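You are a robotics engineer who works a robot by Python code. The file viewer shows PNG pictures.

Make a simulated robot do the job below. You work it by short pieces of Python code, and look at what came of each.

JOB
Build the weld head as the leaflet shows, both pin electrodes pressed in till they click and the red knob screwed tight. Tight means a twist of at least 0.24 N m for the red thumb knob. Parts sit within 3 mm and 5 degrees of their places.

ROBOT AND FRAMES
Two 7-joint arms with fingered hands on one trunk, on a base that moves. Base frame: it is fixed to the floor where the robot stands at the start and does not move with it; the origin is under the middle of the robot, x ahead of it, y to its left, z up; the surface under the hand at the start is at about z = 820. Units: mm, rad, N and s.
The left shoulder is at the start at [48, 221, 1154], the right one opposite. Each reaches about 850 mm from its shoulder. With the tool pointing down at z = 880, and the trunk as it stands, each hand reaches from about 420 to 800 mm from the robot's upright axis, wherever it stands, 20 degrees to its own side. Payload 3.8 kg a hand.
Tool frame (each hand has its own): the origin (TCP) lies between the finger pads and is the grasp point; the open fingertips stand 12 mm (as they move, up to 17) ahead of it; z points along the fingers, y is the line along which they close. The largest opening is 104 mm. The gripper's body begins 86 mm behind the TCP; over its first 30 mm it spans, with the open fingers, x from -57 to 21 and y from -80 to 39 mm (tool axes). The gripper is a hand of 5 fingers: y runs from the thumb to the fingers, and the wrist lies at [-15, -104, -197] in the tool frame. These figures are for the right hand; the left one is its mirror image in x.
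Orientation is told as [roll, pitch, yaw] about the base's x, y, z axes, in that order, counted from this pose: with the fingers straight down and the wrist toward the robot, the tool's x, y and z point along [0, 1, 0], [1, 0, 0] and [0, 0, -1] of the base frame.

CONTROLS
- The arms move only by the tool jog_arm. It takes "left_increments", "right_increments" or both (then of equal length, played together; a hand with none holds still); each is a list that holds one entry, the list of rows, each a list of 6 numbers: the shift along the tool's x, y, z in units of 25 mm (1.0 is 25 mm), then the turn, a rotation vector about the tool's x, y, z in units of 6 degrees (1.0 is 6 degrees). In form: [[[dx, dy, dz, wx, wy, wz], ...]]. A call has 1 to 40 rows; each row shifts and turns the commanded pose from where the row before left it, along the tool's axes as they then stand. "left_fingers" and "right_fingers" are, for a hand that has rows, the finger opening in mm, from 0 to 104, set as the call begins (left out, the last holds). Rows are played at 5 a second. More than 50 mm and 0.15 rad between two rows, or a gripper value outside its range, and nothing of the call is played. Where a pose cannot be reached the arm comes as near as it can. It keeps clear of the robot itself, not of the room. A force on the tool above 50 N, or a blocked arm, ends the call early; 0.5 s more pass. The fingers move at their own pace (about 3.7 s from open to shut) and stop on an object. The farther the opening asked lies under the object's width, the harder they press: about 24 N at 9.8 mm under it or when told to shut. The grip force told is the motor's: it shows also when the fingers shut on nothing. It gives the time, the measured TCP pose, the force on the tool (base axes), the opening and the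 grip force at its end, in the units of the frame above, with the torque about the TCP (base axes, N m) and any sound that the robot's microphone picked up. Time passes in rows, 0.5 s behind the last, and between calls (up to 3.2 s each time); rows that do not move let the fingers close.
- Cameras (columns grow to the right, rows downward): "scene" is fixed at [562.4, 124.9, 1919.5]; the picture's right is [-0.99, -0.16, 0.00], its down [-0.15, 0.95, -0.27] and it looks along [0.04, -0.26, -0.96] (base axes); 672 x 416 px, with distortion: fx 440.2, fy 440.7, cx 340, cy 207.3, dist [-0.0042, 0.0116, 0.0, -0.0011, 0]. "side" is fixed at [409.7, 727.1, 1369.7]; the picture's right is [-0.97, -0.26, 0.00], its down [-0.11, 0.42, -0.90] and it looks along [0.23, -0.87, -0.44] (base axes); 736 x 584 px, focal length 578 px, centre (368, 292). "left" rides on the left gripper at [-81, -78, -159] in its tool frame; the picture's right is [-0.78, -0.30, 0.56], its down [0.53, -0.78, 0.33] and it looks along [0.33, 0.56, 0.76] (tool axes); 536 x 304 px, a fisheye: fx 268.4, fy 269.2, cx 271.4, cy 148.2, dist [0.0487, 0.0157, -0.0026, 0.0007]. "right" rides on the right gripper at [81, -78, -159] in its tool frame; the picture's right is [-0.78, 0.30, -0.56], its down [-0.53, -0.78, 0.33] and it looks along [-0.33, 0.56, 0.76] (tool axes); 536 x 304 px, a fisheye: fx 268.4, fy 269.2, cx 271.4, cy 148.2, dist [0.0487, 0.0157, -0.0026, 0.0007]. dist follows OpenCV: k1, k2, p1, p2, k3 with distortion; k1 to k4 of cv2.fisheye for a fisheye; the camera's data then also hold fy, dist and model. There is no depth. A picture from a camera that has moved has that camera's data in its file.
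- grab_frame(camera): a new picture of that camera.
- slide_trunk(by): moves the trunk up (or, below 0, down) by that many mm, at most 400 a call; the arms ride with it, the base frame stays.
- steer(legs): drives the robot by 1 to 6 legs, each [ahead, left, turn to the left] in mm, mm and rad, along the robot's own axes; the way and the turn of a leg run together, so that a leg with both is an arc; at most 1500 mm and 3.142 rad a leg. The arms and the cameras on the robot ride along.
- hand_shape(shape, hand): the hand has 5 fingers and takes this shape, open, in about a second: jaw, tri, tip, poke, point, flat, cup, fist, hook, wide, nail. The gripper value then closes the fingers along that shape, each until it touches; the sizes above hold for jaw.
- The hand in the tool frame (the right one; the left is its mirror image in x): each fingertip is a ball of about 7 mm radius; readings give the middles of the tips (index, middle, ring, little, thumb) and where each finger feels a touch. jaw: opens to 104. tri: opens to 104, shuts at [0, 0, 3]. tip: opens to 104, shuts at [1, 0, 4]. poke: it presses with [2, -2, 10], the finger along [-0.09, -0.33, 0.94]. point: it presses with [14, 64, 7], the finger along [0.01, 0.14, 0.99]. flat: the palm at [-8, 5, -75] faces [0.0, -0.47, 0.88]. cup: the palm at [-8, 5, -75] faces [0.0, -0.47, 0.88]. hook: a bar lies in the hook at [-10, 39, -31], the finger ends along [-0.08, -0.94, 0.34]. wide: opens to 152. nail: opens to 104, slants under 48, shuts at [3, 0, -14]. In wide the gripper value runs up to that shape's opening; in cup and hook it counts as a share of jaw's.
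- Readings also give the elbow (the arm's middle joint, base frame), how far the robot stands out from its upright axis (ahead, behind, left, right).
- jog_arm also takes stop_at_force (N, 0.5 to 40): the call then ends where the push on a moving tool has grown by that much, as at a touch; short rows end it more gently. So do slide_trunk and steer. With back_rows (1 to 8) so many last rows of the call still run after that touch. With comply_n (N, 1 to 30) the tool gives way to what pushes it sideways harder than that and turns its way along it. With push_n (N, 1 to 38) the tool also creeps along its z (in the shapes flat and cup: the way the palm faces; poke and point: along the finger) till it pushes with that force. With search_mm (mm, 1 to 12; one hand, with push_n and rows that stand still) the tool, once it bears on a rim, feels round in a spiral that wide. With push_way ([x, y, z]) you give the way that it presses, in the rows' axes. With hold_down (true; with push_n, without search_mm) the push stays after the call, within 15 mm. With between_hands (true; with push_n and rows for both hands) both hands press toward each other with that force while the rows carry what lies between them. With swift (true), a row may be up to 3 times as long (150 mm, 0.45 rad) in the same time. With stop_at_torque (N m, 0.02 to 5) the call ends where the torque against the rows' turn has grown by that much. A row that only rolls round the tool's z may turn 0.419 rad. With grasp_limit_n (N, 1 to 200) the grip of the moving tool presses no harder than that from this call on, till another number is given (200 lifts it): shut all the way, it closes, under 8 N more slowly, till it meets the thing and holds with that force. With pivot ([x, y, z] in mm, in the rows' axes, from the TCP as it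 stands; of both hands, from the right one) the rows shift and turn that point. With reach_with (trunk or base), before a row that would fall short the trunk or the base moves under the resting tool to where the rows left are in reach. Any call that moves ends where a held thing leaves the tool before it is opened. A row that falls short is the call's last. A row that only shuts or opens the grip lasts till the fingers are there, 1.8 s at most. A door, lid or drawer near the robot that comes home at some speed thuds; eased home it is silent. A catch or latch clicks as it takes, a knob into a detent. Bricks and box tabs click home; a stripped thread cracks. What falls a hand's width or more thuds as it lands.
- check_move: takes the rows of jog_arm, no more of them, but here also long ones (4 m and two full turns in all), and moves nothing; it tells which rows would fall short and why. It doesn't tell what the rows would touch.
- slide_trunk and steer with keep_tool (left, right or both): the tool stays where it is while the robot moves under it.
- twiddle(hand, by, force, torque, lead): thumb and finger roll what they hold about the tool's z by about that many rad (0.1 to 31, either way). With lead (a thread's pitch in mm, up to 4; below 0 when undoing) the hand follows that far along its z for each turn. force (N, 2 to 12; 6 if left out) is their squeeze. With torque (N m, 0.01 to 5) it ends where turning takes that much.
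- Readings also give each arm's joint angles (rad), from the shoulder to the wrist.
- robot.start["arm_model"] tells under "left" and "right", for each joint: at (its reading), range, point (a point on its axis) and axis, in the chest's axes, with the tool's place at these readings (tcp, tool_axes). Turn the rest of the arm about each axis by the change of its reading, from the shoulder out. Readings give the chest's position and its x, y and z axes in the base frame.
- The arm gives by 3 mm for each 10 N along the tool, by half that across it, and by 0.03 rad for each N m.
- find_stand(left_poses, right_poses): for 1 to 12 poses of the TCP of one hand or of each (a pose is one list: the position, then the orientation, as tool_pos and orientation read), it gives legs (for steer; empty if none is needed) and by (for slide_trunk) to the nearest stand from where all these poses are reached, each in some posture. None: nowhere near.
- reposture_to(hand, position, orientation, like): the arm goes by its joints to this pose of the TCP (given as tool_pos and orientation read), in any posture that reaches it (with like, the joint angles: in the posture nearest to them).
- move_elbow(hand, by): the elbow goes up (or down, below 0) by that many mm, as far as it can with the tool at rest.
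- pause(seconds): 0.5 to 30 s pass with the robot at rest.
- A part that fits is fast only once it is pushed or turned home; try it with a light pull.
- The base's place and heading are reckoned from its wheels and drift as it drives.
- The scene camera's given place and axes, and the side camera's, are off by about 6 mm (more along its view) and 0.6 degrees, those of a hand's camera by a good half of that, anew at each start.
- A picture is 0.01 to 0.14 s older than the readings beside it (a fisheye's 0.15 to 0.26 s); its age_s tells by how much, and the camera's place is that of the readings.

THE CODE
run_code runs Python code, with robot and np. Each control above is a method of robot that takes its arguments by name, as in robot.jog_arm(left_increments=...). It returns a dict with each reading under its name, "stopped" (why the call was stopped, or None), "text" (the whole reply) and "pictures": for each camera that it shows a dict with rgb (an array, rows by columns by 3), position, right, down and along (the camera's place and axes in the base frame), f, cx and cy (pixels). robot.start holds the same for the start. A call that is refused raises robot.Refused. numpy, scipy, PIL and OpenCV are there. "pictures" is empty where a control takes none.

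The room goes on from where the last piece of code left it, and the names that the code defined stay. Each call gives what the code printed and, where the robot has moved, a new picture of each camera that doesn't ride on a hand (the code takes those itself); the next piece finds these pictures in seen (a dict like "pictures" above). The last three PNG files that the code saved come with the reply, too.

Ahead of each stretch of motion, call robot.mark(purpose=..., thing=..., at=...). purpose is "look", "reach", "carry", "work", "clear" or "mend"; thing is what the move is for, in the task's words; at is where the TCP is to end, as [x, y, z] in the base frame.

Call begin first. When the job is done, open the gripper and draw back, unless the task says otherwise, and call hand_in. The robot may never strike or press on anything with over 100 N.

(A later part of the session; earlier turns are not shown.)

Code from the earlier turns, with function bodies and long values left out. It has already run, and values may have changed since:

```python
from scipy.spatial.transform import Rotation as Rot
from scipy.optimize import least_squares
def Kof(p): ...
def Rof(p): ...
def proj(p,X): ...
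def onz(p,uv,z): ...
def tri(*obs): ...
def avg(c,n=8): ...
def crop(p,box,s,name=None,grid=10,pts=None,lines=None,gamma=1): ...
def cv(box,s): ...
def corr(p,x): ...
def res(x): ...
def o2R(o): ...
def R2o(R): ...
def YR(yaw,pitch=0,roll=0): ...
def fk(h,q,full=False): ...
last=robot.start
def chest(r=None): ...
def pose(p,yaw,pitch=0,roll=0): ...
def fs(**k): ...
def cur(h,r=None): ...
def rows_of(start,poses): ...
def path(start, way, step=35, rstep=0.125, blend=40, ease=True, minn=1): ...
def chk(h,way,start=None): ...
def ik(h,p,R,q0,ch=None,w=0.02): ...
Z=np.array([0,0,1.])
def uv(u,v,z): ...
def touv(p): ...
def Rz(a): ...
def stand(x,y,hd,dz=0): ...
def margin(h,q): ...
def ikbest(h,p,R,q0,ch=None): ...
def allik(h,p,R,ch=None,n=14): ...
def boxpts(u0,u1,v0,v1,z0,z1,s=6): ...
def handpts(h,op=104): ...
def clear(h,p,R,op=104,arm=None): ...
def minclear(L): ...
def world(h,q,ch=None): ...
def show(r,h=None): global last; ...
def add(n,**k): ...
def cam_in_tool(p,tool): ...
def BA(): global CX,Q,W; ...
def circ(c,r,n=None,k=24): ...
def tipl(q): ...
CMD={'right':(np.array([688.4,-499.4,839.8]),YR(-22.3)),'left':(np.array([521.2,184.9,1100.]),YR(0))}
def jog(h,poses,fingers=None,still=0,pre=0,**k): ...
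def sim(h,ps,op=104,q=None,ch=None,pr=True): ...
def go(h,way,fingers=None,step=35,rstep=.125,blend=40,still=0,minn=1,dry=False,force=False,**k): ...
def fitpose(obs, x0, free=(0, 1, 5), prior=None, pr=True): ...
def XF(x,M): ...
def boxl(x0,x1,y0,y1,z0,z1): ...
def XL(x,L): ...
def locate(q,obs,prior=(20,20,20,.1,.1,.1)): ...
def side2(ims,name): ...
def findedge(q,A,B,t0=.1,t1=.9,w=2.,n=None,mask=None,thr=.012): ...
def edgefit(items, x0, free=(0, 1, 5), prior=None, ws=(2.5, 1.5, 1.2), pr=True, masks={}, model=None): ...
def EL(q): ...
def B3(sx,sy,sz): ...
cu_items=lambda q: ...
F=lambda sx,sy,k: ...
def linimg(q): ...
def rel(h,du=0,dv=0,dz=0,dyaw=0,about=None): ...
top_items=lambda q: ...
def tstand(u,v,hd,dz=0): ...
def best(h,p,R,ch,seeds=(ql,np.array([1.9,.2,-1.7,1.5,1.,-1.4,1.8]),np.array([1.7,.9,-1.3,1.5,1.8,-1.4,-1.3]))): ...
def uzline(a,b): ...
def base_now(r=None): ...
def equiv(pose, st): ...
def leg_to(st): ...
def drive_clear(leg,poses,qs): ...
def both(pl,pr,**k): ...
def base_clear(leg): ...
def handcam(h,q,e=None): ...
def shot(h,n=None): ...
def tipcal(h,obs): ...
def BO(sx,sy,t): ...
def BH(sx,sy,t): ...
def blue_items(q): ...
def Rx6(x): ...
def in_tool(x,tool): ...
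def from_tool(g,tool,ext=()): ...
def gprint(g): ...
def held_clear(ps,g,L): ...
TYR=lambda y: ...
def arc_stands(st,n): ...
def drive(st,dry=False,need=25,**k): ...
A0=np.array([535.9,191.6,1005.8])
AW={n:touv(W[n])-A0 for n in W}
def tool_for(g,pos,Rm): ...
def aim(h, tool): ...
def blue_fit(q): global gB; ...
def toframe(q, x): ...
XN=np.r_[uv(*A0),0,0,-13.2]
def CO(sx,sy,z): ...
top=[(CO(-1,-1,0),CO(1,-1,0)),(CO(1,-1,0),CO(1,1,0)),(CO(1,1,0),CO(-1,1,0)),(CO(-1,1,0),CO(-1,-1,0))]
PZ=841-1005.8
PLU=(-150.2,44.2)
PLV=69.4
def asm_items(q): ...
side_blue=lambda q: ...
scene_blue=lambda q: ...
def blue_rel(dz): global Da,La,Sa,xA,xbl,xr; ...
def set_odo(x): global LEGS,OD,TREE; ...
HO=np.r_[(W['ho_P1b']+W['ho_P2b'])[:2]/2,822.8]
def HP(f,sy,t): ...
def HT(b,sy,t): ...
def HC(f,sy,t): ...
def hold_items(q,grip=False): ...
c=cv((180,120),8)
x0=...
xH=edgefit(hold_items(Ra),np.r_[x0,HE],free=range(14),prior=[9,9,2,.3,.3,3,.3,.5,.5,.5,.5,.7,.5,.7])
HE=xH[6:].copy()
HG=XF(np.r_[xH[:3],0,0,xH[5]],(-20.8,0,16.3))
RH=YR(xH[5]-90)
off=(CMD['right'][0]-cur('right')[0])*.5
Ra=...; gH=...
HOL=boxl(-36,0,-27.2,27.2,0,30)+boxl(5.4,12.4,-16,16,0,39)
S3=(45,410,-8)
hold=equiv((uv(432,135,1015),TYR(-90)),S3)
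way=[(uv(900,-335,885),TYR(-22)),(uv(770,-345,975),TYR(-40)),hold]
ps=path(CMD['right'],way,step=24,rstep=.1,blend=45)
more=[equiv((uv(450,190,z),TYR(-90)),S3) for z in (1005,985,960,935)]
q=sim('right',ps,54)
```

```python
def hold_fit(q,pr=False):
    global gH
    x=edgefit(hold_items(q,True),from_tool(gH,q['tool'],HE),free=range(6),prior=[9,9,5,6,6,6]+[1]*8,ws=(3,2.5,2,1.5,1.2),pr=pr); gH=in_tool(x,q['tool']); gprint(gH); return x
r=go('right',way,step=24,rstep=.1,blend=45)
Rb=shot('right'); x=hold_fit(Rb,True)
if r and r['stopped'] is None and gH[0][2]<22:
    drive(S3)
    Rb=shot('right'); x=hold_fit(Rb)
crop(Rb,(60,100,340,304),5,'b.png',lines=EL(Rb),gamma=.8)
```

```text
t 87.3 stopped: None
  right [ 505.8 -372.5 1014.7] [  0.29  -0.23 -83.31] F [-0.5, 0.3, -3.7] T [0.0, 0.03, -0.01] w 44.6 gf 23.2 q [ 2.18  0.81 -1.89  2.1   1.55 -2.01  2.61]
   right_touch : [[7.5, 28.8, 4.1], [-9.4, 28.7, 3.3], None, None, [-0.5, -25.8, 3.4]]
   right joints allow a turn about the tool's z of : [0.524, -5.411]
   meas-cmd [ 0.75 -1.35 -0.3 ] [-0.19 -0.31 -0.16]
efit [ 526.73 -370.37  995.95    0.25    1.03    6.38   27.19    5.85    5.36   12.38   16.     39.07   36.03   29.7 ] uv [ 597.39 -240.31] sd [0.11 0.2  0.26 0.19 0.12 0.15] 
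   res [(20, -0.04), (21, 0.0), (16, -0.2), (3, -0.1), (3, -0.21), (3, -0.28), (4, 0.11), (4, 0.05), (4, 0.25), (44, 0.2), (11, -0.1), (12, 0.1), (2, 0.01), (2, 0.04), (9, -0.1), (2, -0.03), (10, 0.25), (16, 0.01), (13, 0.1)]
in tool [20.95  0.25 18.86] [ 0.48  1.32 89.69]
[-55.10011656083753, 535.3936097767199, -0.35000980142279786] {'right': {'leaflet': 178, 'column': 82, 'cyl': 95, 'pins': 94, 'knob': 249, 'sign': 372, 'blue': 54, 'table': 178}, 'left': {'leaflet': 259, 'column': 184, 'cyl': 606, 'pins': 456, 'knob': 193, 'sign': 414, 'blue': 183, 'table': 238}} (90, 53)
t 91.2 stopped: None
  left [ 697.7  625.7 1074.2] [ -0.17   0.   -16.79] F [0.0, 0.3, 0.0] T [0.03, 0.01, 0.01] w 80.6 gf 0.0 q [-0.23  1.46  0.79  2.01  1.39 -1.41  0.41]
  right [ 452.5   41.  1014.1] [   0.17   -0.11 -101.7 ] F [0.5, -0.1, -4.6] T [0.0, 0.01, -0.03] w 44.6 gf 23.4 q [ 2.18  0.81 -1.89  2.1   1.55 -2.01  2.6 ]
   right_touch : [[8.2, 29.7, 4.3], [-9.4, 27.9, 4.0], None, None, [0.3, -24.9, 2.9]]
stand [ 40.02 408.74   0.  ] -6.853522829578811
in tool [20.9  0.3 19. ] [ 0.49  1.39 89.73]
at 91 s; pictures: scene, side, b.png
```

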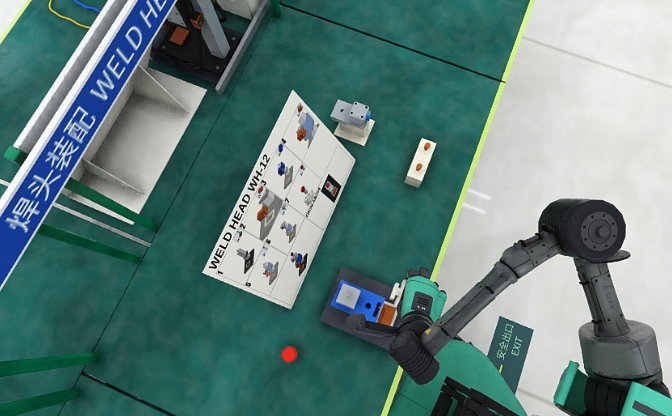

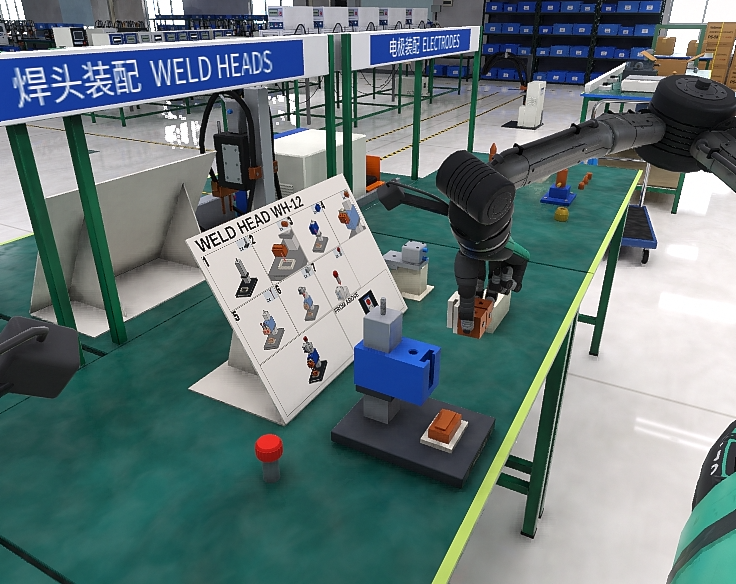

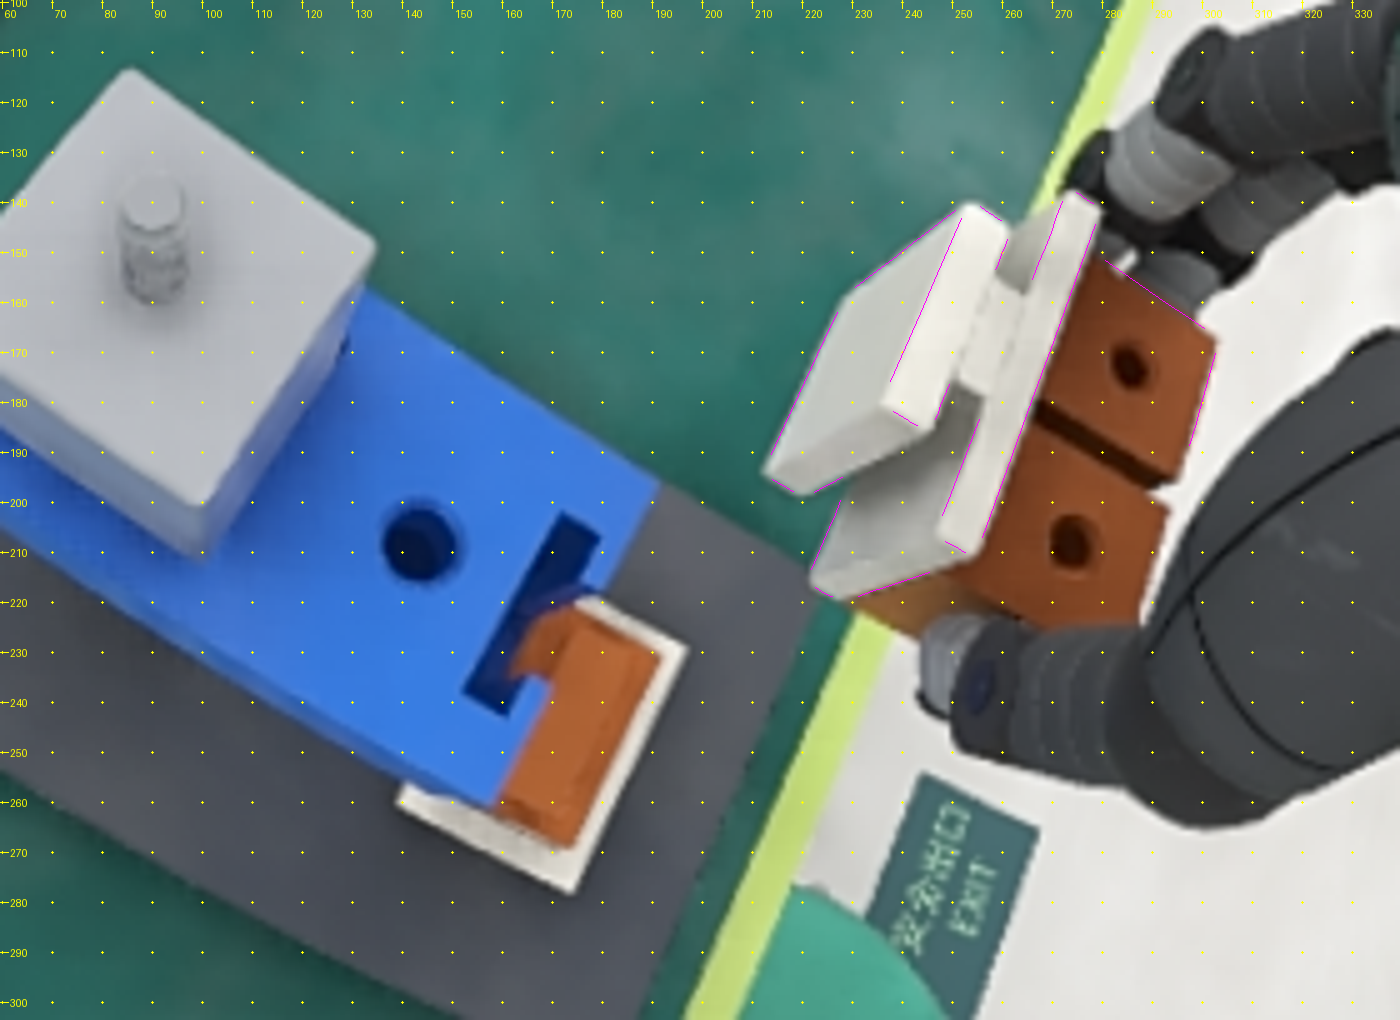

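```python
c=cv((60,100),5)
xA=fitpose([(Rb,m,c(*u)) for m,u in [((19.8,-19.8,0),(128,65)),((-19.8,-19.8,0),(380,245)),((-19.8,19.8,0),(197,509)),(AW['fr_NR'],(689,649)),(AW['fr_NL'],(574,896)),(AW['fr_FL'],(394,803)),((0,0,25),(153,201))]],np.r_[uv(*A0),0,0,-13.2],free=range(6),prior=[20,20,2,.4,.4,3]); print(touv(xA[:3]))
# slide top frame: origin front face middle at top; e = slot front, slot back, slot half, neck half, half width
SE=np.array([5,12.7,16.4,8.2,29])
def SL(i,j,s): return lambda e:(0 if i<0 else e[i],s*e[j],0)
def SS(x,s,z=0): return lambda e:(x,s*e[4],z)
def slot_items(q): return [(q,SL(1,2,-1),SL(1,2,1)),(q,SL(0,2,-1),SL(1,2,-1),.25,.75),(q,SL(0,2,1),SL(1,2,1),.25,.75),(q,SL(0,2,1),SL(0,3,1),.2,.8),(q,SL(0,2,-1),SL(0,3,-1),.2,.8),(q,SL(-1,3,1),SL(-1,4,1)),(q,SL(-1,3,-1),SL(-1,4,-1)),(q,SL(-1,3,1),SL(0,3,1),.3,.7),(q,SS(0,-1),SS(55,-1),.05,.95),(q,SS(0,1),SS(100,1),.03,.9)]
x0=np.r_[XF(xA,(-74,0,-43.5)),xA[3:6]]
x0=fitpose([(Rb,m,c(*u)) for m,u in [((0,-29,0),(662,485)),((0,29,0),(495,806)),((12.7,-16.4,0),(561,511)),((12.7,16.4,0),(462,692))]],x0,free=(0,1,2,5))
xS=edgefit(slot_items(Rb),np.r_[x0,SE],free=range(11),prior=[5,5,2,.4,.4,2,1,1,1,1,.05])
print('rel to column',(xS[:3]-xA[:3])@Rx6(xA),'round hole',(onz(Rb,c(422,541),xS[2])-xS[:3])@Rx6(xS))
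crop(Rb,(100,150,220,285),8,'b.png',lines=EL(Rb),gamma=.8)
```

```text
fit [ 573.16   56.21 1005.93   -0.2    -0.12  -13.79] sd [0.12 0.21 0.59 0.14 0.1  0.2 ] res [ 0.3 -0.1 -0.2 -0.1  0.4  0.1 -0.   0.  -0.3 -0.2  0.2  0.3 -0.4  0. ]
[ 545.18  185.61 1005.93]
fit [500.02  74.12 959.68  -0.2   -0.12 -13.9 ] sd [0.25 0.2  1.09 0.29] res [ 0.1  0.2  0.2 -0.  -0.1 -0.2 -0.2 -0. ]
efit [501.17  74.52 962.87  -0.21  -0.19 -13.97   4.24  11.99  16.23   8.27  29.01] uv [470.92 187.  ] sd [0.2  0.15 0.8  0.39 0.4  0.15 0.13 0.15 0.12 0.18 0.05] 
   res [(22, -0.0), (3, 0.08), (3, 0.01), (4, -0.02), (3, -0.08), (14, -0.0), (13, 0.01), (2, 0.0), (41, -0.1), (64, -0.01)]
rel to column [-74.36   0.78 -42.91] round hole [28.21 -0.45 -0.09]
at 91 s; pictures: b.png
```

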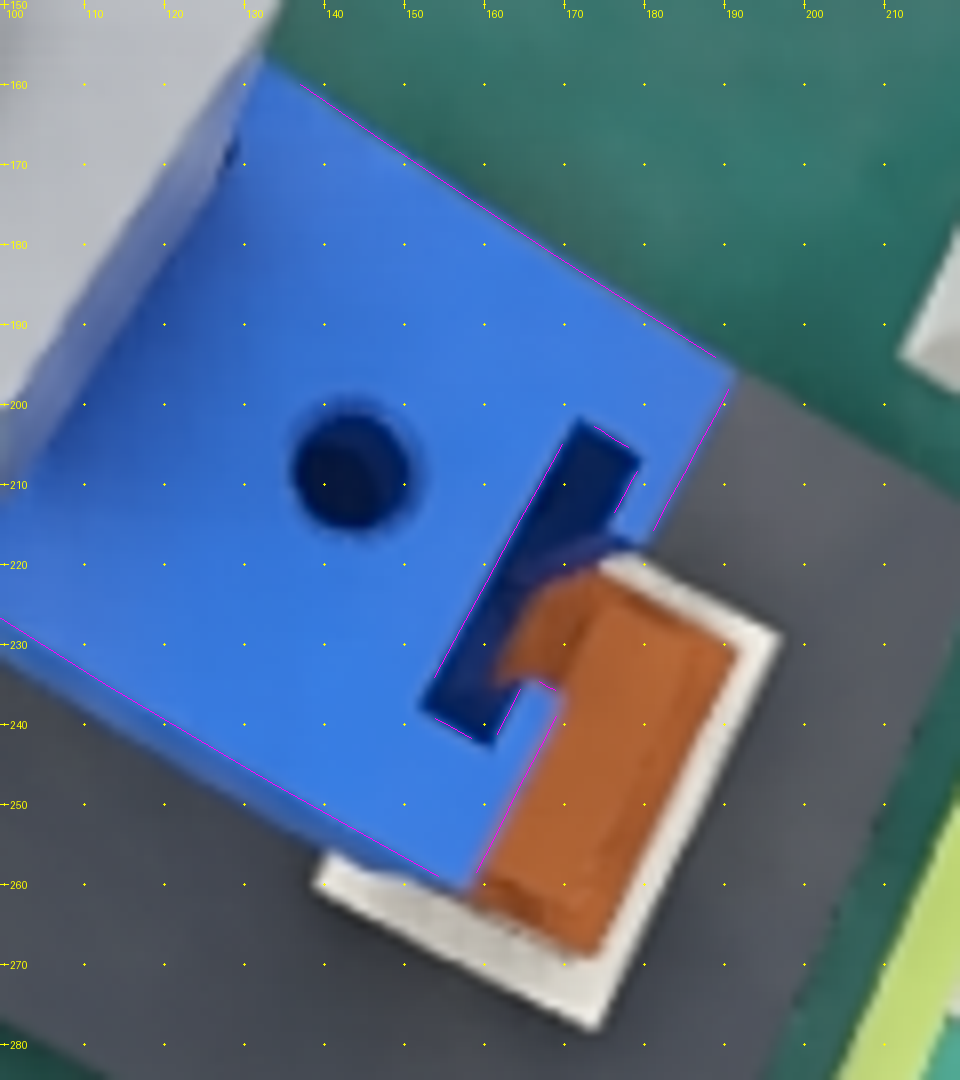

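```python
set_odo(xA); SE=xS[6:].copy()
T=tool_for(gH,XF(xS[:6],(-.75,0,6.5)),Rx6(xS)); print(T[0],np.degrees(R2o(T[1])))
r=go('right',[(T[0]+Z*14,T[1]),T],step=13,rstep=.03,blend=10,still=2)
Rb=shot('right'); Db=shot('side'); Sb=shot('scene'); x=hold_fit(Rb)
crop(Rb,(170,125,290,235),9,'a.png',lines=XL(xS[:6],[(it[1](SE),it[2](SE)) for it in slot_items(Rb)]),gamma=.8)
crop(Db,(395,290,480,375),11,'b.png')
```

```text
[479.75  80.31 987.78] [   1.58   -0.71 -103.7 ]
t 93.1 stopped: None
  right [480.4  81.5 987.9] [   1.6    -0.8  -103.88] F [0.5, 0.9, -4.9] T [0.06, 0.02, 0.0] w 44.6 gf 24.5 q [ 2.29  0.55 -2.09  2.    1.68 -1.82  2.74]
   left_mean force : [-0.1, -0.08, -0.27]
   right_mean force : [0.45, 0.81, -4.07]
   right_touch : [[8.3, 29.2, 3.5], [-8.5, 27.4, 3.9], None, None, [0.5, -25.7, 3.2]]
   right joints allow a turn about the tool's z of : [0.698, -5.585]
   meas-cmd [0.65 1.19 0.12] [-0.09 -0.01 -0.18]
in tool [20.87  0.28 19.01] [ 0.42  1.41 89.76]
at 93 s; pictures: scene, side, a.png, b.png
```

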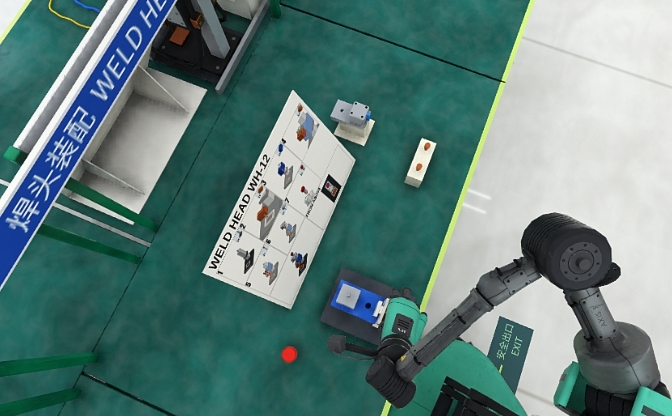

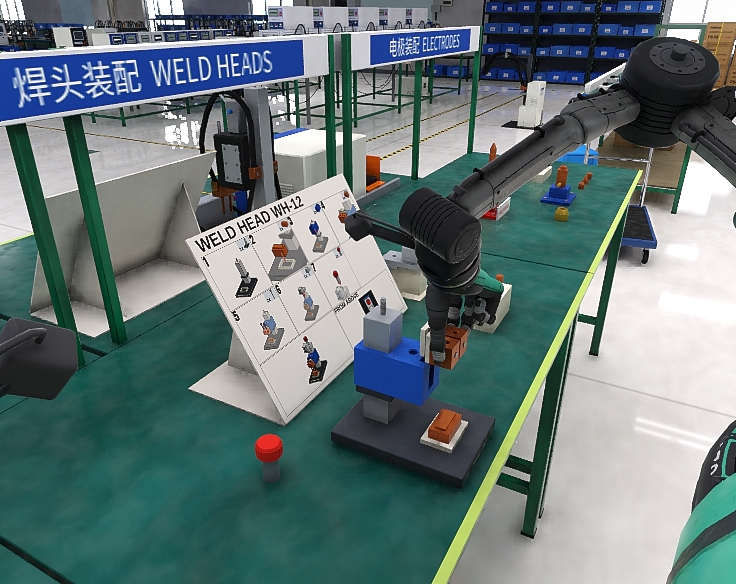

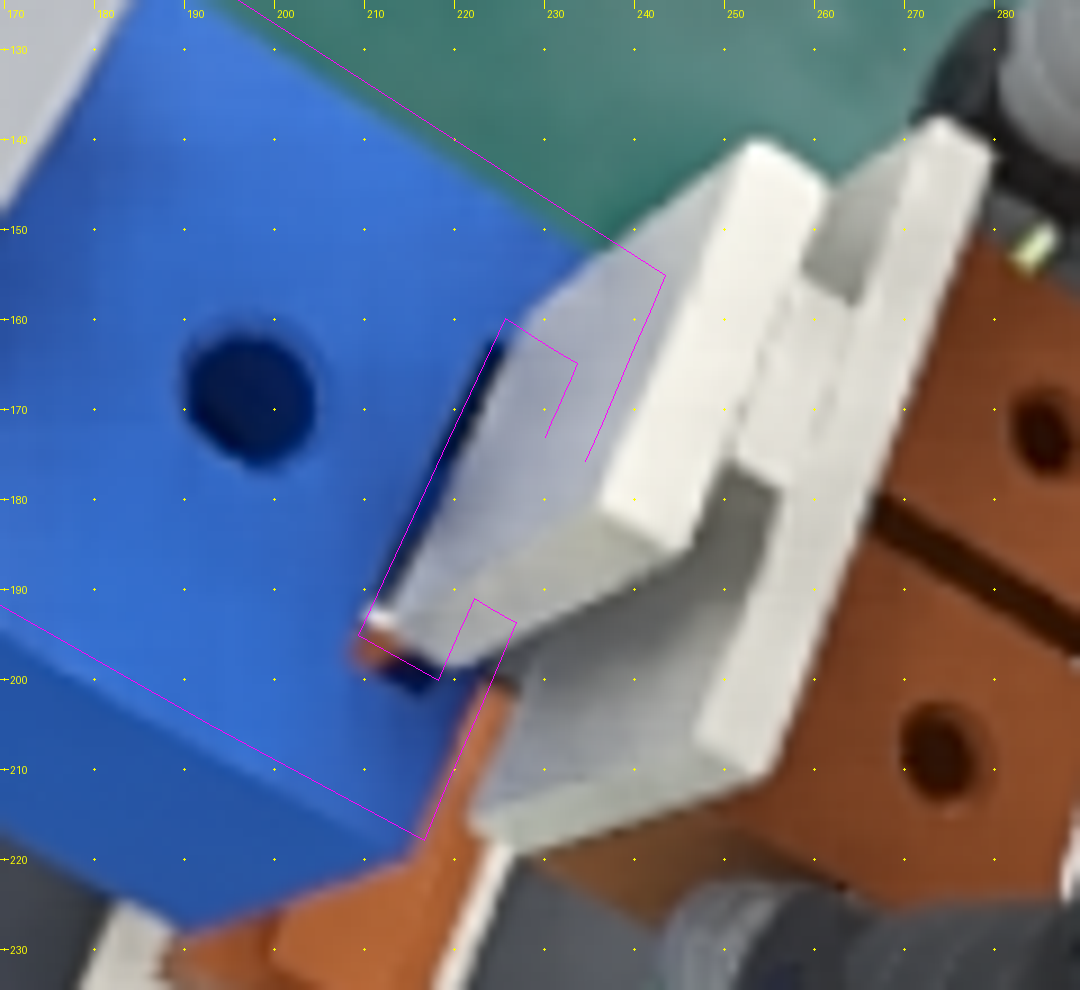

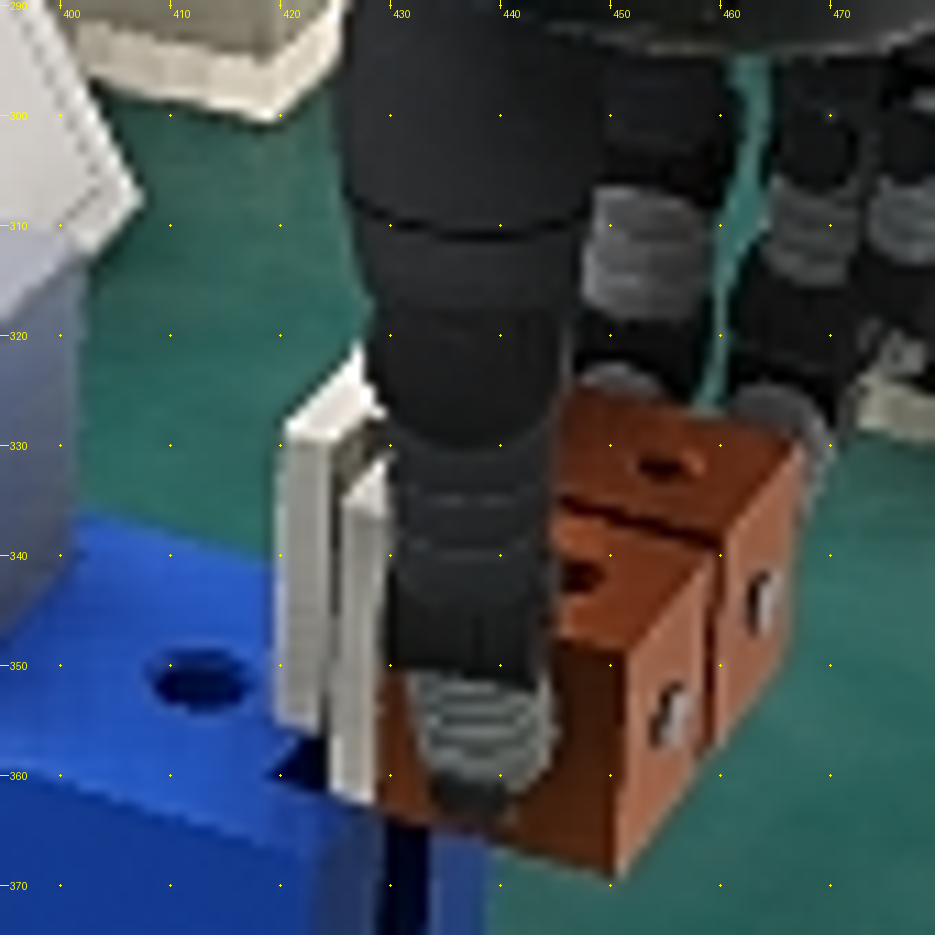

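```python
def reframe(q,x):
    M=Rx6(x).T; o=dict(q); o['position']=M@(q['position']-x[:3]); o['right'],o['down'],o['along']=Rof(q)@M.T; return o
def slot_hand(q,slot=True):
    it=[(q,SL(-1,3,1),SL(-1,4,1),.35,.9),(q,SS(0,-1),SS(50,-1),.25,.95),(q,SS(0,1),SS(100,1),.03,.9),(q,SS(0,1),SS(0,1,-59.6)),(q,SS(0,1,-59.6),SS(45,1,-59.6))]
    return it+([(q,SL(1,2,-1),SL(1,2,1),.1,.8),(q,SL(0,2,1),SL(1,2,1),.25,.75)]*2 if slot else [])
def slot_side(q): return [(q,SS(103,1),SS(103,1,-59.6)),(q,SS(0,1),SS(103,1),.1,.9),(q,SS(0,1,-59.6),SS(40,1,-59.6)),(q,SS(0,1,-59.6),SS(0,-1,-59.6)),(q,SS(0,-1,-59.6),SS(0,-1),.08,.4),(q,SS(0,1),SS(0,1,-59.6),.2,.9),(q,SS(0,-1),SS(55,-1),.55,.9)]
xSd=edgefit(slot_side(Db),np.r_[XF(XN,(-74.3,0,-43)),0,0,-13.3,SE],free=(0,1,2,5),prior=[1,.5,1,1,1,.4,1,1,1,1,1])
def hold_side(q): return [(q,HT(1,1,0),HT(1,1,1),.15,.85),(q,HT(1,1,1),HT(1,-1,1),.15,.75),(q,HC(1,1,0),HC(1,1,1)),(q,HC(1,1,0),HC(0,1,0),.1,.45),(q,HC(1,1,0),HC(1,-1,0)),(q,HC(1,-1,0),HC(1,-1,1),.1,.6),(q,HC(1,1,1),HC(1,-1,1))]
def hold_rel(slot=True):
    global xS
    xS=edgefit(slot_hand(Rb,slot),xS,free=range(6),prior=[3,3,1.5,.4,.4,1,1,1,1,1,1],ws=(3,2,1.5,1.2))
    Rr=reframe(Rb,xS); Dr=reframe(Db,xSd)
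    x0=np.r_[Rx6(xS).T@(x[:3]-xS[:3]),Rot.from_matrix(Rx6(xS).T@Rx6(x)).as_euler('xyz',degrees=True),HE]; print('hand rel',x0[:6])
    xr=edgefit(hold_items(Rr,True)+hold_side(Dr)*3,x0,free=range(6),prior=[3,3,3,1,1,1]+[1]*8); return xr,Rr,Dr
xr,Rr,Dr=hold_rel()
crop(Dr,(395,290,480,375),11,'b.png',lines=EL(Dr)+[(it[1](SE),it[2](SE)) for it in slot_items(Rb)])
```

```text
efit [493.34  83.43 962.58   0.     0.   -13.94   4.24  11.99  16.23   8.27  29.01] uv [461.25 193.88] sd [0.22 1.08 0.71 0.26] 
   res [(18, -0.11), (38, -0.14), (15, 0.4), (14, -0.1), (7, 0.11), (17, 0.01), (8, -0.29)]
efit [499.75  76.6  961.48   0.17  -3.3  -13.04   4.24  11.99  16.23   8.27  29.01] uv [469.05 188.7 ] sd [0.2  0.2  0.52 0.15 0.46 0.22] 
   res [(4, 0.82), (28, 0.01), (81, -0.02), (8, -0.24), (26, 0.09), (18, -0.04), (3, 0.08), (18, -0.04), (3, 0.08)]
hand rel [ 1.89 -0.42  7.92 -0.6   3.1  -1.08]
efit [ 0.22 -3.11  4.7  -1.84  3.27 -0.54 27.19  5.85  5.36 12.38 16.   39.07 36.03 29.7 ] uv [ 0.93 -2.98] sd [0.08 0.14 0.1  0.24 0.15 0.14] 
   res [(20, -0.87), (22, -0.4), (16, 0.26), (3, 0.7), (3, 0.11), (4, -0.05), (4, 0.26), (4, 0.22), (44, 0.41), (12, -0.1), (12, 0.07), (2, 0.56), (3, -0.43), (9, 0.43), (1, -1.27), (9, -0.73), (15, -0.33), (13, 0.65), (11, -0.53), (6, 0.12), (6, 0.06), (5, -0.11), (11, -0.17), (6, -0.08), (1, -0.59), (11, -0.53), (6, 0.12), (6, 0.06), (5, -0.11), (11, -0.17), (6, -0.08), (1, -0.59), (11, -0.53), (6, 0.12), (6, 0.06), (5, -0.11), (11, -0.17), (6, -0.08), (1, -0.59)]
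at 93 s; pictures: b.png
```

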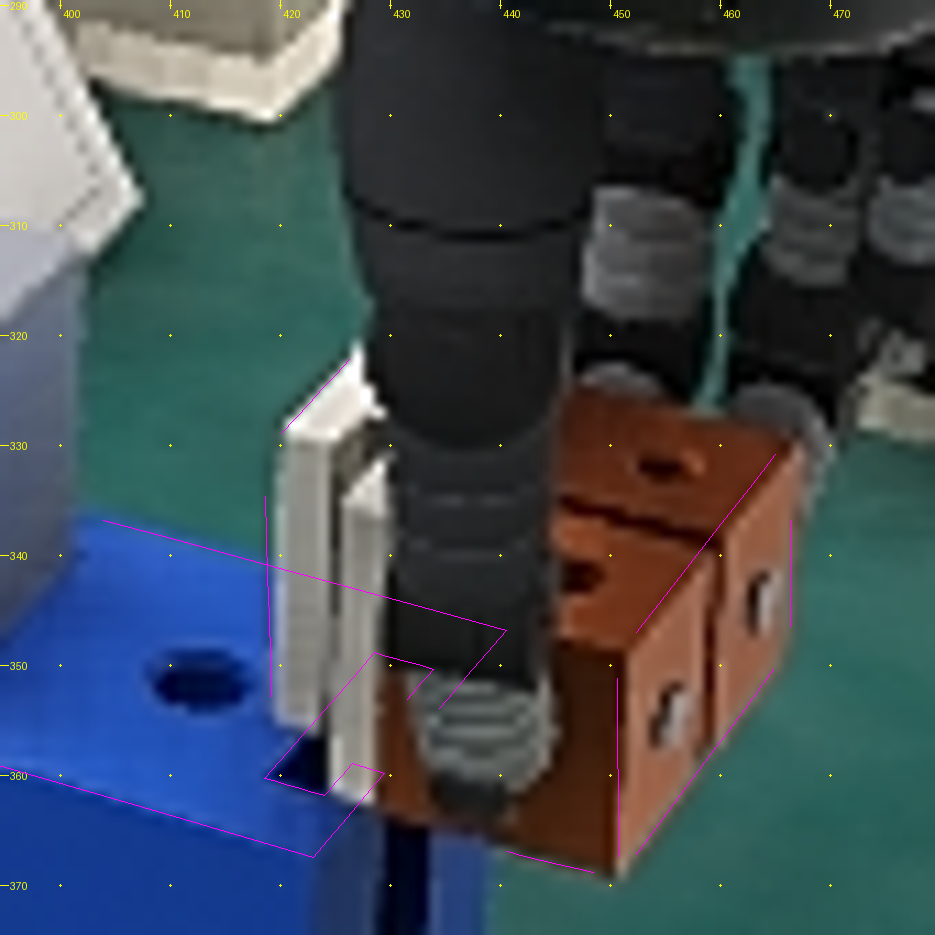

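```python
c=cv((170,125),9)
x0=fitpose([(Rb,m,c(*u)) for m,u in [((0,29,0),(412,857)),((0,29,-59.6),(188,934)),((12,16.2,0),(345,655)),((12,-16.2,0),(494,340)),((4.24,16.2,0),(422,700)),((28.3,0,0),(256,395))]],np.r_[500.5,76.5,962.8,-.2,-.2,-13.9],free=range(6),prior=[3,3,1,.4,.4,.5])
xS=np.r_[x0,SE]
crop(Rb,(80,50,290,250),6,'a.png',lines=XL(xS[:6],boxl(0,103.3,-29,29,-59.6,0)+boxl(54.5,94.1,-19.8,19.8,0,43)),gamma=.8)
```

```text
fit [501.77  76.3  961.88   0.09  -0.72 -14.11] sd [0.27 0.28 0.79 0.26 0.29 0.31] res [-0.3  0.5  0.4  0.  -0.1 -0.  -0.2 -0.2  0.2  0.   0.1 -0.3]
at 93 s; pictures: a.png
```

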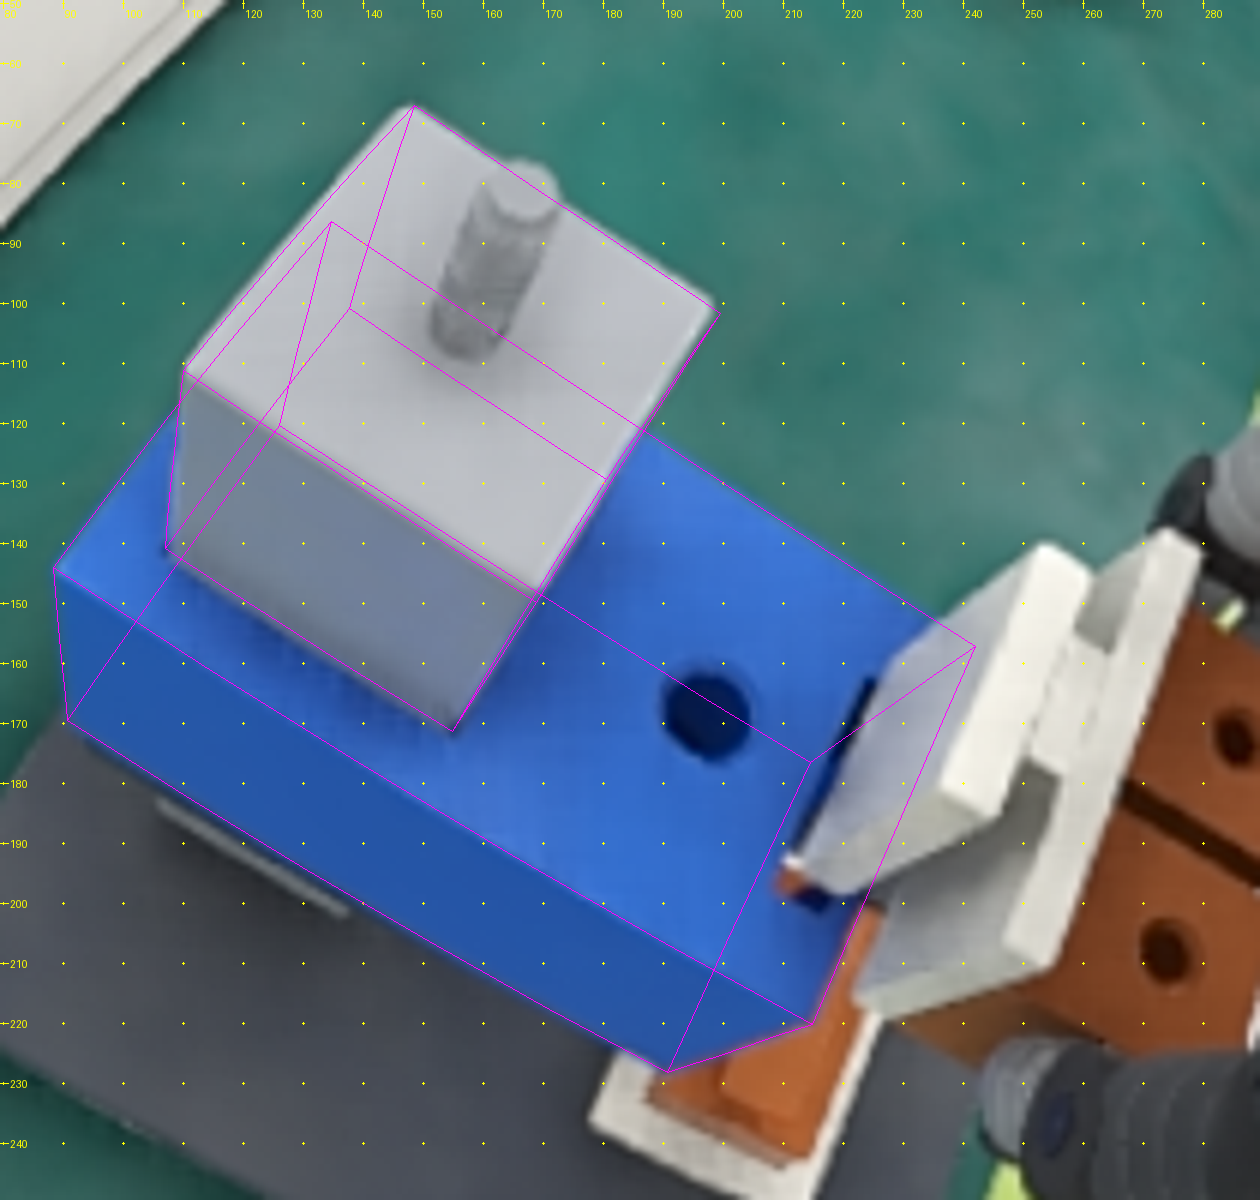

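```python
def slot_hand(q,slot=True):
    it=[(q,SL(-1,3,1),SL(-1,4,1),.35,.9),(q,SS(0,-1),SS(50,-1),.25,.95),(q,SS(0,1),SS(100,1),.03,.9),(q,SS(0,1),SS(0,1,-59.6)),(q,SS(0,1,-59.6),SS(100,1,-59.6)),(q,SS(103.3,1),SS(103.3,1,-59.6)),(q,SS(103.3,1),SS(103.3,-1),.05,.35)]
    return it+([(q,SL(1,2,-1),SL(1,2,1),.1,.8),(q,SL(0,2,1),SL(1,2,1),.25,.75)]*2 if slot else [])
xr,Rr,Dr=hold_rel()
print('side only'); edgefit(hold_side(Dr),xr,free=range(3),prior=[3,.3,3,1,1,1]+[1]*8)
crop(Dr,(395,290,480,375),11,'b.png',lines=XL(xr[:6],HOL)+[(it[1](SE),it[2](SE)) for it in slot_items(Rb)])
```

```text
efit [500.64  77.35 963.52  -0.07  -2.13 -13.84   4.24  11.99  16.23   8.27  29.01] uv [469.75 189.63] sd [0.15 0.17 0.5  0.15 0.49 0.18] 
   res [(28, 0.47), (82, -0.01), (6, -0.66), (60, 0.04), (13, 0.17), (15, 0.37), (18, 0.2), (3, -0.14), (18, 0.2), (3, -0.14)]
hand rel [ 0.97 -1.37  5.94 -0.32  1.94 -0.26]
efit [ 0.34 -2.39  4.75 -0.69  2.04 -0.02 27.19  5.85  5.36 12.38 16.   39.07 36.03 29.7 ] uv [ 0.88 -2.25] sd [0.07 0.12 0.1  0.21 0.12 0.12] 
   res [(20, -0.4), (22, -0.2), (16, -0.0), (3, 0.18), (3, -0.12), (2, -0.94), (4, 0.17), (4, 0.24), (4, 0.16), (44, 0.22), (11, -0.11), (12, -0.08), (2, 0.18), (3, -0.31), (9, 0.09), (2, -0.53), (10, -0.14), (16, -0.22), (13, 0.19), (12, -0.4), (4, 0.4), (10, -0.31), (5, -0.4), (11, 0.1), (6, -0.24), (12, -0.3), (12, -0.4), (4, 0.4), (10, -0.31), (5, -0.4), (11, 0.1), (6, -0.24), (12, -0.3), (12, -0.4), (4, 0.4), (10, -0.31), (5, -0.4), (11, 0.1), (6, -0.24), (12, -0.3)]
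side only
efit [ 0.04 -2.38  5.36 -0.69  2.04 -0.02 27.19  5.85  5.36 12.38 16.   39.07 36.03 29.7 ] uv [ 0.58 -2.31] sd [0.16 0.3  0.3 ] 
   res [(12, -0.12), (4, 0.31), (10, -0.02), (5, 0.03), (12, 0.06), (6, -0.02), (12, -0.34)]
at 93 s; pictures: b.png
```

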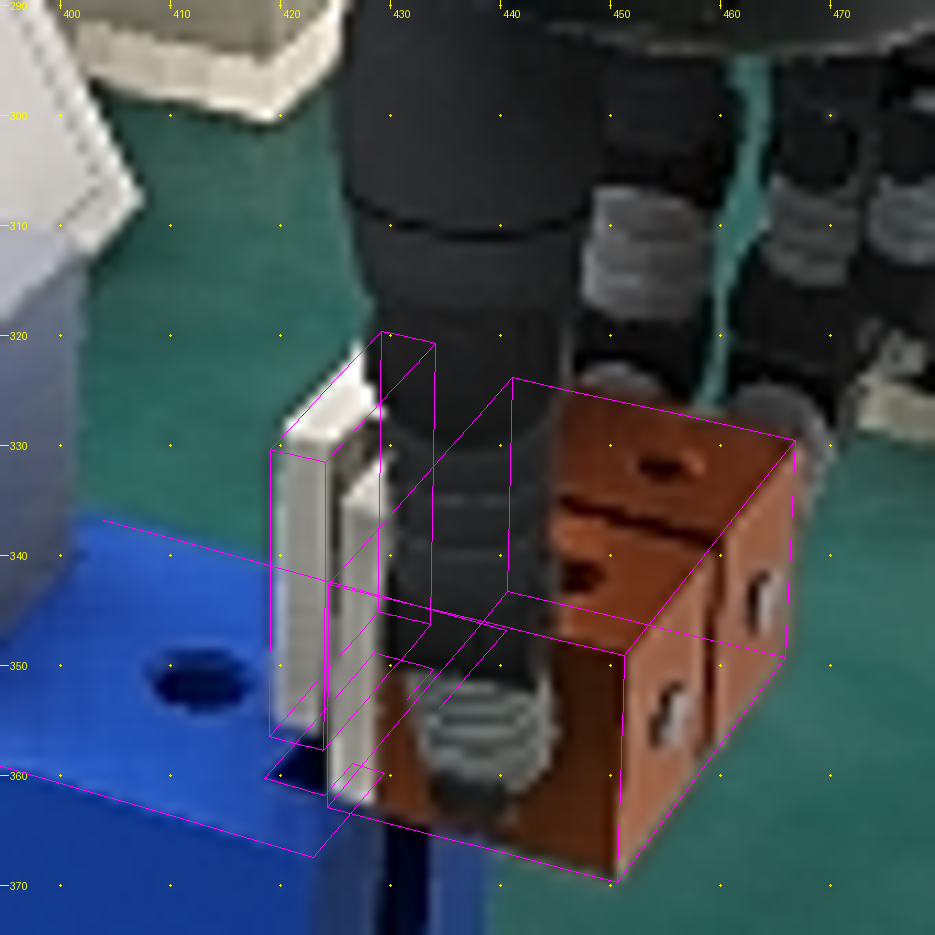

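```python
def edgefit(items,x0,free=(0,1,5),prior=None,ws=(2.5,1.5,1.2),pr=True):
    x=np.array(x0,float); x00=x.copy(); free=list(free)
    G=lambda m,x:np.array(m(x[6:]) if callable(m) else m,float)
    def WP(x,it): return XF(x[:6],[G(it[1],x),G(it[2],x)])
    for w in ws:
        M=[]
        for it in items:
            A,B=WP(x,it); e=findedge(it[0],A,B,*it[3:5],w=w,mask=it[0].get('mask'))
            if e: M.append((it,np.array([k[0] for k in e]),np.array([k[1] for k in e]),np.array([k[2] for k in e])))
        def parts(xx):
            r=[]
            for it,t,u,n in M:
                A,B=WP(xx,it); r.append(((proj(it[0],A+np.outer(t,B-A))-u)*n).sum(1))
            return r
        def f(y):
            xx=x.copy(); xx[free]=y
            r=np.concatenate([k/(1+(k/.4)**2)**.25/.3/max(1,np.sqrt(len(k)/4)) for k in parts(xx)])
            return r if prior is None else np.r_[r,((xx-x00)/np.array(prior))[free]]
        s=least_squares(f,x[free]); x[free]=s.x
    if pr: print('efit',x,'sd',np.sqrt(np.diag(np.linalg.pinv(s.jac.T@s.jac))),'\n   res',[round(float(np.median(k)),1) for k in parts(x)][:30])
    edgefit.lines=[]
    for it in items:
        A,B=WP(x,it); t0,t1=it[3:5] if len(it)>3 else (.1,.9); edgefit.lines.append((it[0],(A+t0*(B-A),A+t1*(B-A))))
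    return x
for ry in (0,-.75,-1.5):
    xS=edgefit(slot_hand(Rb),np.r_[501.7,76.3,962,0,ry,-14,SE],free=(0,1,2,3,5),prior=[3,3,1.5,.3,.4,1,1,1,1,1,1])
    Rr=reframe(Rb,xS); Dr=reframe(Db,xSd)
    x0=np.r_[Rx6(xS).T@(x[:3]-xS[:3]),Rot.from_matrix(Rx6(xS).T@Rx6(x)).as_euler('xyz',degrees=True),HE]; print('hand rel',x0[:6])
    xr=edgefit(hold_items(Rr,True)+hold_side(Dr)*3,x0,free=range(6),prior=[3,3,3,1,1,1]+[1]*8)
    if ry==-.75: xS_=xS; 
cols=[(Rb,CO(-1,-1,0),CO(1,-1,0),.05,.4),(Rb,CO(-1,-1,0),CO(1,-1,0),.8,.95),(Rb,)+top[1],(Rb,)+top[2],(Rb,)+top[3],(Rb,CO(1,1,0),CO(1,1,-43)),(Rb,CO(-1,1,0),CO(-1,1,-43)),(Rb,AW['fr_FL'],AW['fr_NL'],.1,.8),(Rb,(PLU[1],PLV,PZ),(PLU[0],PLV,PZ),.15,.6)]
xx=edgefit(cols,np.r_[xA[:6]+[.5,2,0,0,0,0],19.8],free=range(6),prior=[3,3,3,1,1,1,1],ws=(4,2.5,1.5,1.2))
print((xS_[:3]-xx[:3])@Rx6(xx))
```

```text
efit [501.97  76.29 962.18   0.1    0.   -14.14   4.24  11.99  16.23   8.27  29.01] sd [0.07 0.11 0.21 0.14 0.12] 
   res [-0.1, -0.2, 0.0, -0.1, 0.2, -0.1, -0.1, 0.0, 0.0, 0.0, 0.0]
hand rel [-0.79 -0.64  7.31 -0.47 -0.2   0.03]
efit [-0.37  0.06  8.26 -0.28 -0.23 -0.25 27.19  5.85  5.36 12.38 16.   39.07 36.03 29.7 ] sd [0.07 0.09 0.08 0.15 0.11 0.11] 
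   res [0.2, 0.2, -0.3, 0.0, -0.1, 0.0, 0.2, -0.1, 0.1, 0.2, -0.2, 0.2, 0.0, 0.2, -0.5, 0.7, 0.4, -0.0, -0.3, 0.0, 0.1, 0.2, 0.2, -0.2, 0.2, 0.3, 0.0, 0.1, 0.2, 0.2]
efit [501.76  76.18 961.53   0.15  -0.75 -14.01   4.24  11.99  16.23   8.27  29.01] sd [0.06 0.11 0.21 0.14 0.12] 
   res [-0.1, -0.3, 0.1, 0.1, 0.2, 0.1, -0.0, -0.0, -0.0, -0.0, -0.0]
hand rel [-0.51 -0.47  7.98 -0.52  0.55 -0.1 ]
efit [-0.42 -0.4   7.91 -0.5   0.4  -0.28 27.19  5.85  5.36 12.38 16.   39.07 36.03 29.7 ] sd [0.06 0.09 0.08 0.15 0.11 0.11] 
   res [0.1, -0.0, -0.1, 0.2, -0.0, -0.3, 0.1, 0.0, 0.1, 0.3, -0.2, 0.2, 0.3, 0.1, -0.4, 0.3, 0.2, 0.2, 0.1, 0.0, 0.0, 0.3, 0.3, -0.2, 0.3, 0.1, 0.0, 0.0, 0.3, 0.3]
efit [500.81  77.49 964.26  -0.09  -1.5  -13.98   4.24  11.99  16.23   8.27  29.01] sd [0.07 0.13 0.26 0.14 0.13] 
   res [0.7, -0.0, -1.0, 0.1, 0.0, 0.2, 0.3, -0.1, 0.3, -0.1]
hand rel [ 0.76 -1.55  5.21 -0.28  1.3  -0.12]
efit [ 0.47 -1.99  4.96 -0.51  1.57  0.08 27.19  5.85  5.36 12.38 16.   39.07 36.03 29.7 ] sd [0.07 0.1  0.08 0.17 0.11 0.11] 
   res [-0.3, 0.0, -0.2, -0.0, -0.2, -0.7, 0.2, 0.1, 0.1, 0.2, -0.1, 0.0, -0.0, -0.3, 0.1, -0.2, 0.1, -0.4, -0.1, -0.4, 0.4, -0.3, -0.5, 0.0, -0.4, -0.2, -0.4, 0.4, -0.3, -0.5]
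efit [ 573.75   58.28 1006.6     0.38   -0.07  -13.17   19.8 ] sd [0.07 0.18 0.27 0.11 0.32 0.19] 
   res [0.0, -0.1, -0.0, -0.2, 0.0, 0.4, -0.2, 0.1, -0.6]
[-74.23   0.73 -44.99]
at 93 s; pictures: none, as the robot has not moved
```

```python
xS=xS_
def corr_pose(h,x_obj,d,rot):
    # shift the held object by d (table axes) and turn it about its origin by rot (deg about u,v,z)
    p,R=CMD[h]; Q_=Rot.from_rotvec(np.radians(uv(*rot))).as_matrix(); r=cur(h)[0]-x_obj[:3]
    return p+Q_@r-r+uv(*d),Q_@R
p1=corr_pose('right',x,(-.3,.35,-3),(.35,-.2,.15))
ps=[p1]+[(p1[0]-Z*d,p1[1]) for d in (2.3,3.8,4.9,5.9,7,8.5,10.5,13)]
jog('right',ps,stop_at_force=2,still=1)
def hold_look(slot=True):
    global Rb,Db,x,xS,xr,Rr,Dr
    Rb=shot('right'); Db=shot('side'); x=hold_fit(Rb)
    xS=edgefit(slot_hand(Rb,slot),xS,free=(0,1,2,3,5),prior=[2,2,1,.2,.2,.4,1,1,1,1,1],ws=(3,2,1.5,1.2))
    Rr=reframe(Rb,xS); Dr=reframe(Db,xSd)
    x0=np.r_[Rx6(xS).T@(x[:3]-xS[:3]),Rot.from_matrix(Rx6(xS).T@Rx6(x)).as_euler('xyz',degrees=True),HE]; print('hand rel',x0[:6])
    xr=edgefit(hold_items(Rr,True)+hold_side(Dr)*3,x0,free=range(6),prior=[3,3,3,1,1,1]+[1]*8,pr=False); print('joint',xr[:6])
    crop(Rb,(190,125,310,235),8,'a.png',gamma=.8); crop(Db,(395,305,480,400),10,'b.png')
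hold_look(False)
```

```text
t 95.3 stopped: None
  right [479.3  81.9 973.3] [   1.66   -0.46 -103.65] F [-0.2, 0.4, -4.5] T [-0.03, 0.0, 0.0] w 44.6 gf 23.8 q [ 2.27  0.56 -2.1   2.01  1.65 -1.79  2.75]
   right_touch : [[8.7, 29.2, 3.4], [-9.9, 28.1, 4.2], None, None, [0.3, -26.1, 3.3]]
   right joints allow a turn about the tool's z of : [0.698, -5.585]
   meas-cmd [-0.13  1.33  1.59] [-0.07  0.13 -0.1 ]
in tool [18.37  4.06 22.06] [-2.12  3.16 91.16]
efit [500.47  76.75 962.14   0.13  -0.75 -14.     4.24  11.99  16.23   8.27  29.01] sd [0.07 0.15 0.21 0.13 0.13] 
   res [-0.1, -0.3, 0.2, 0.0, 0.2, 0.1, -0.0]
hand rel [ -2.9   -4.26 -10.28  -2.72   2.26   1.5 ]
joint [-0.82 -0.93 -7.91 -0.38  0.55  0.18]
at 95 s; pictures: scene, side, a.png, b.png
```

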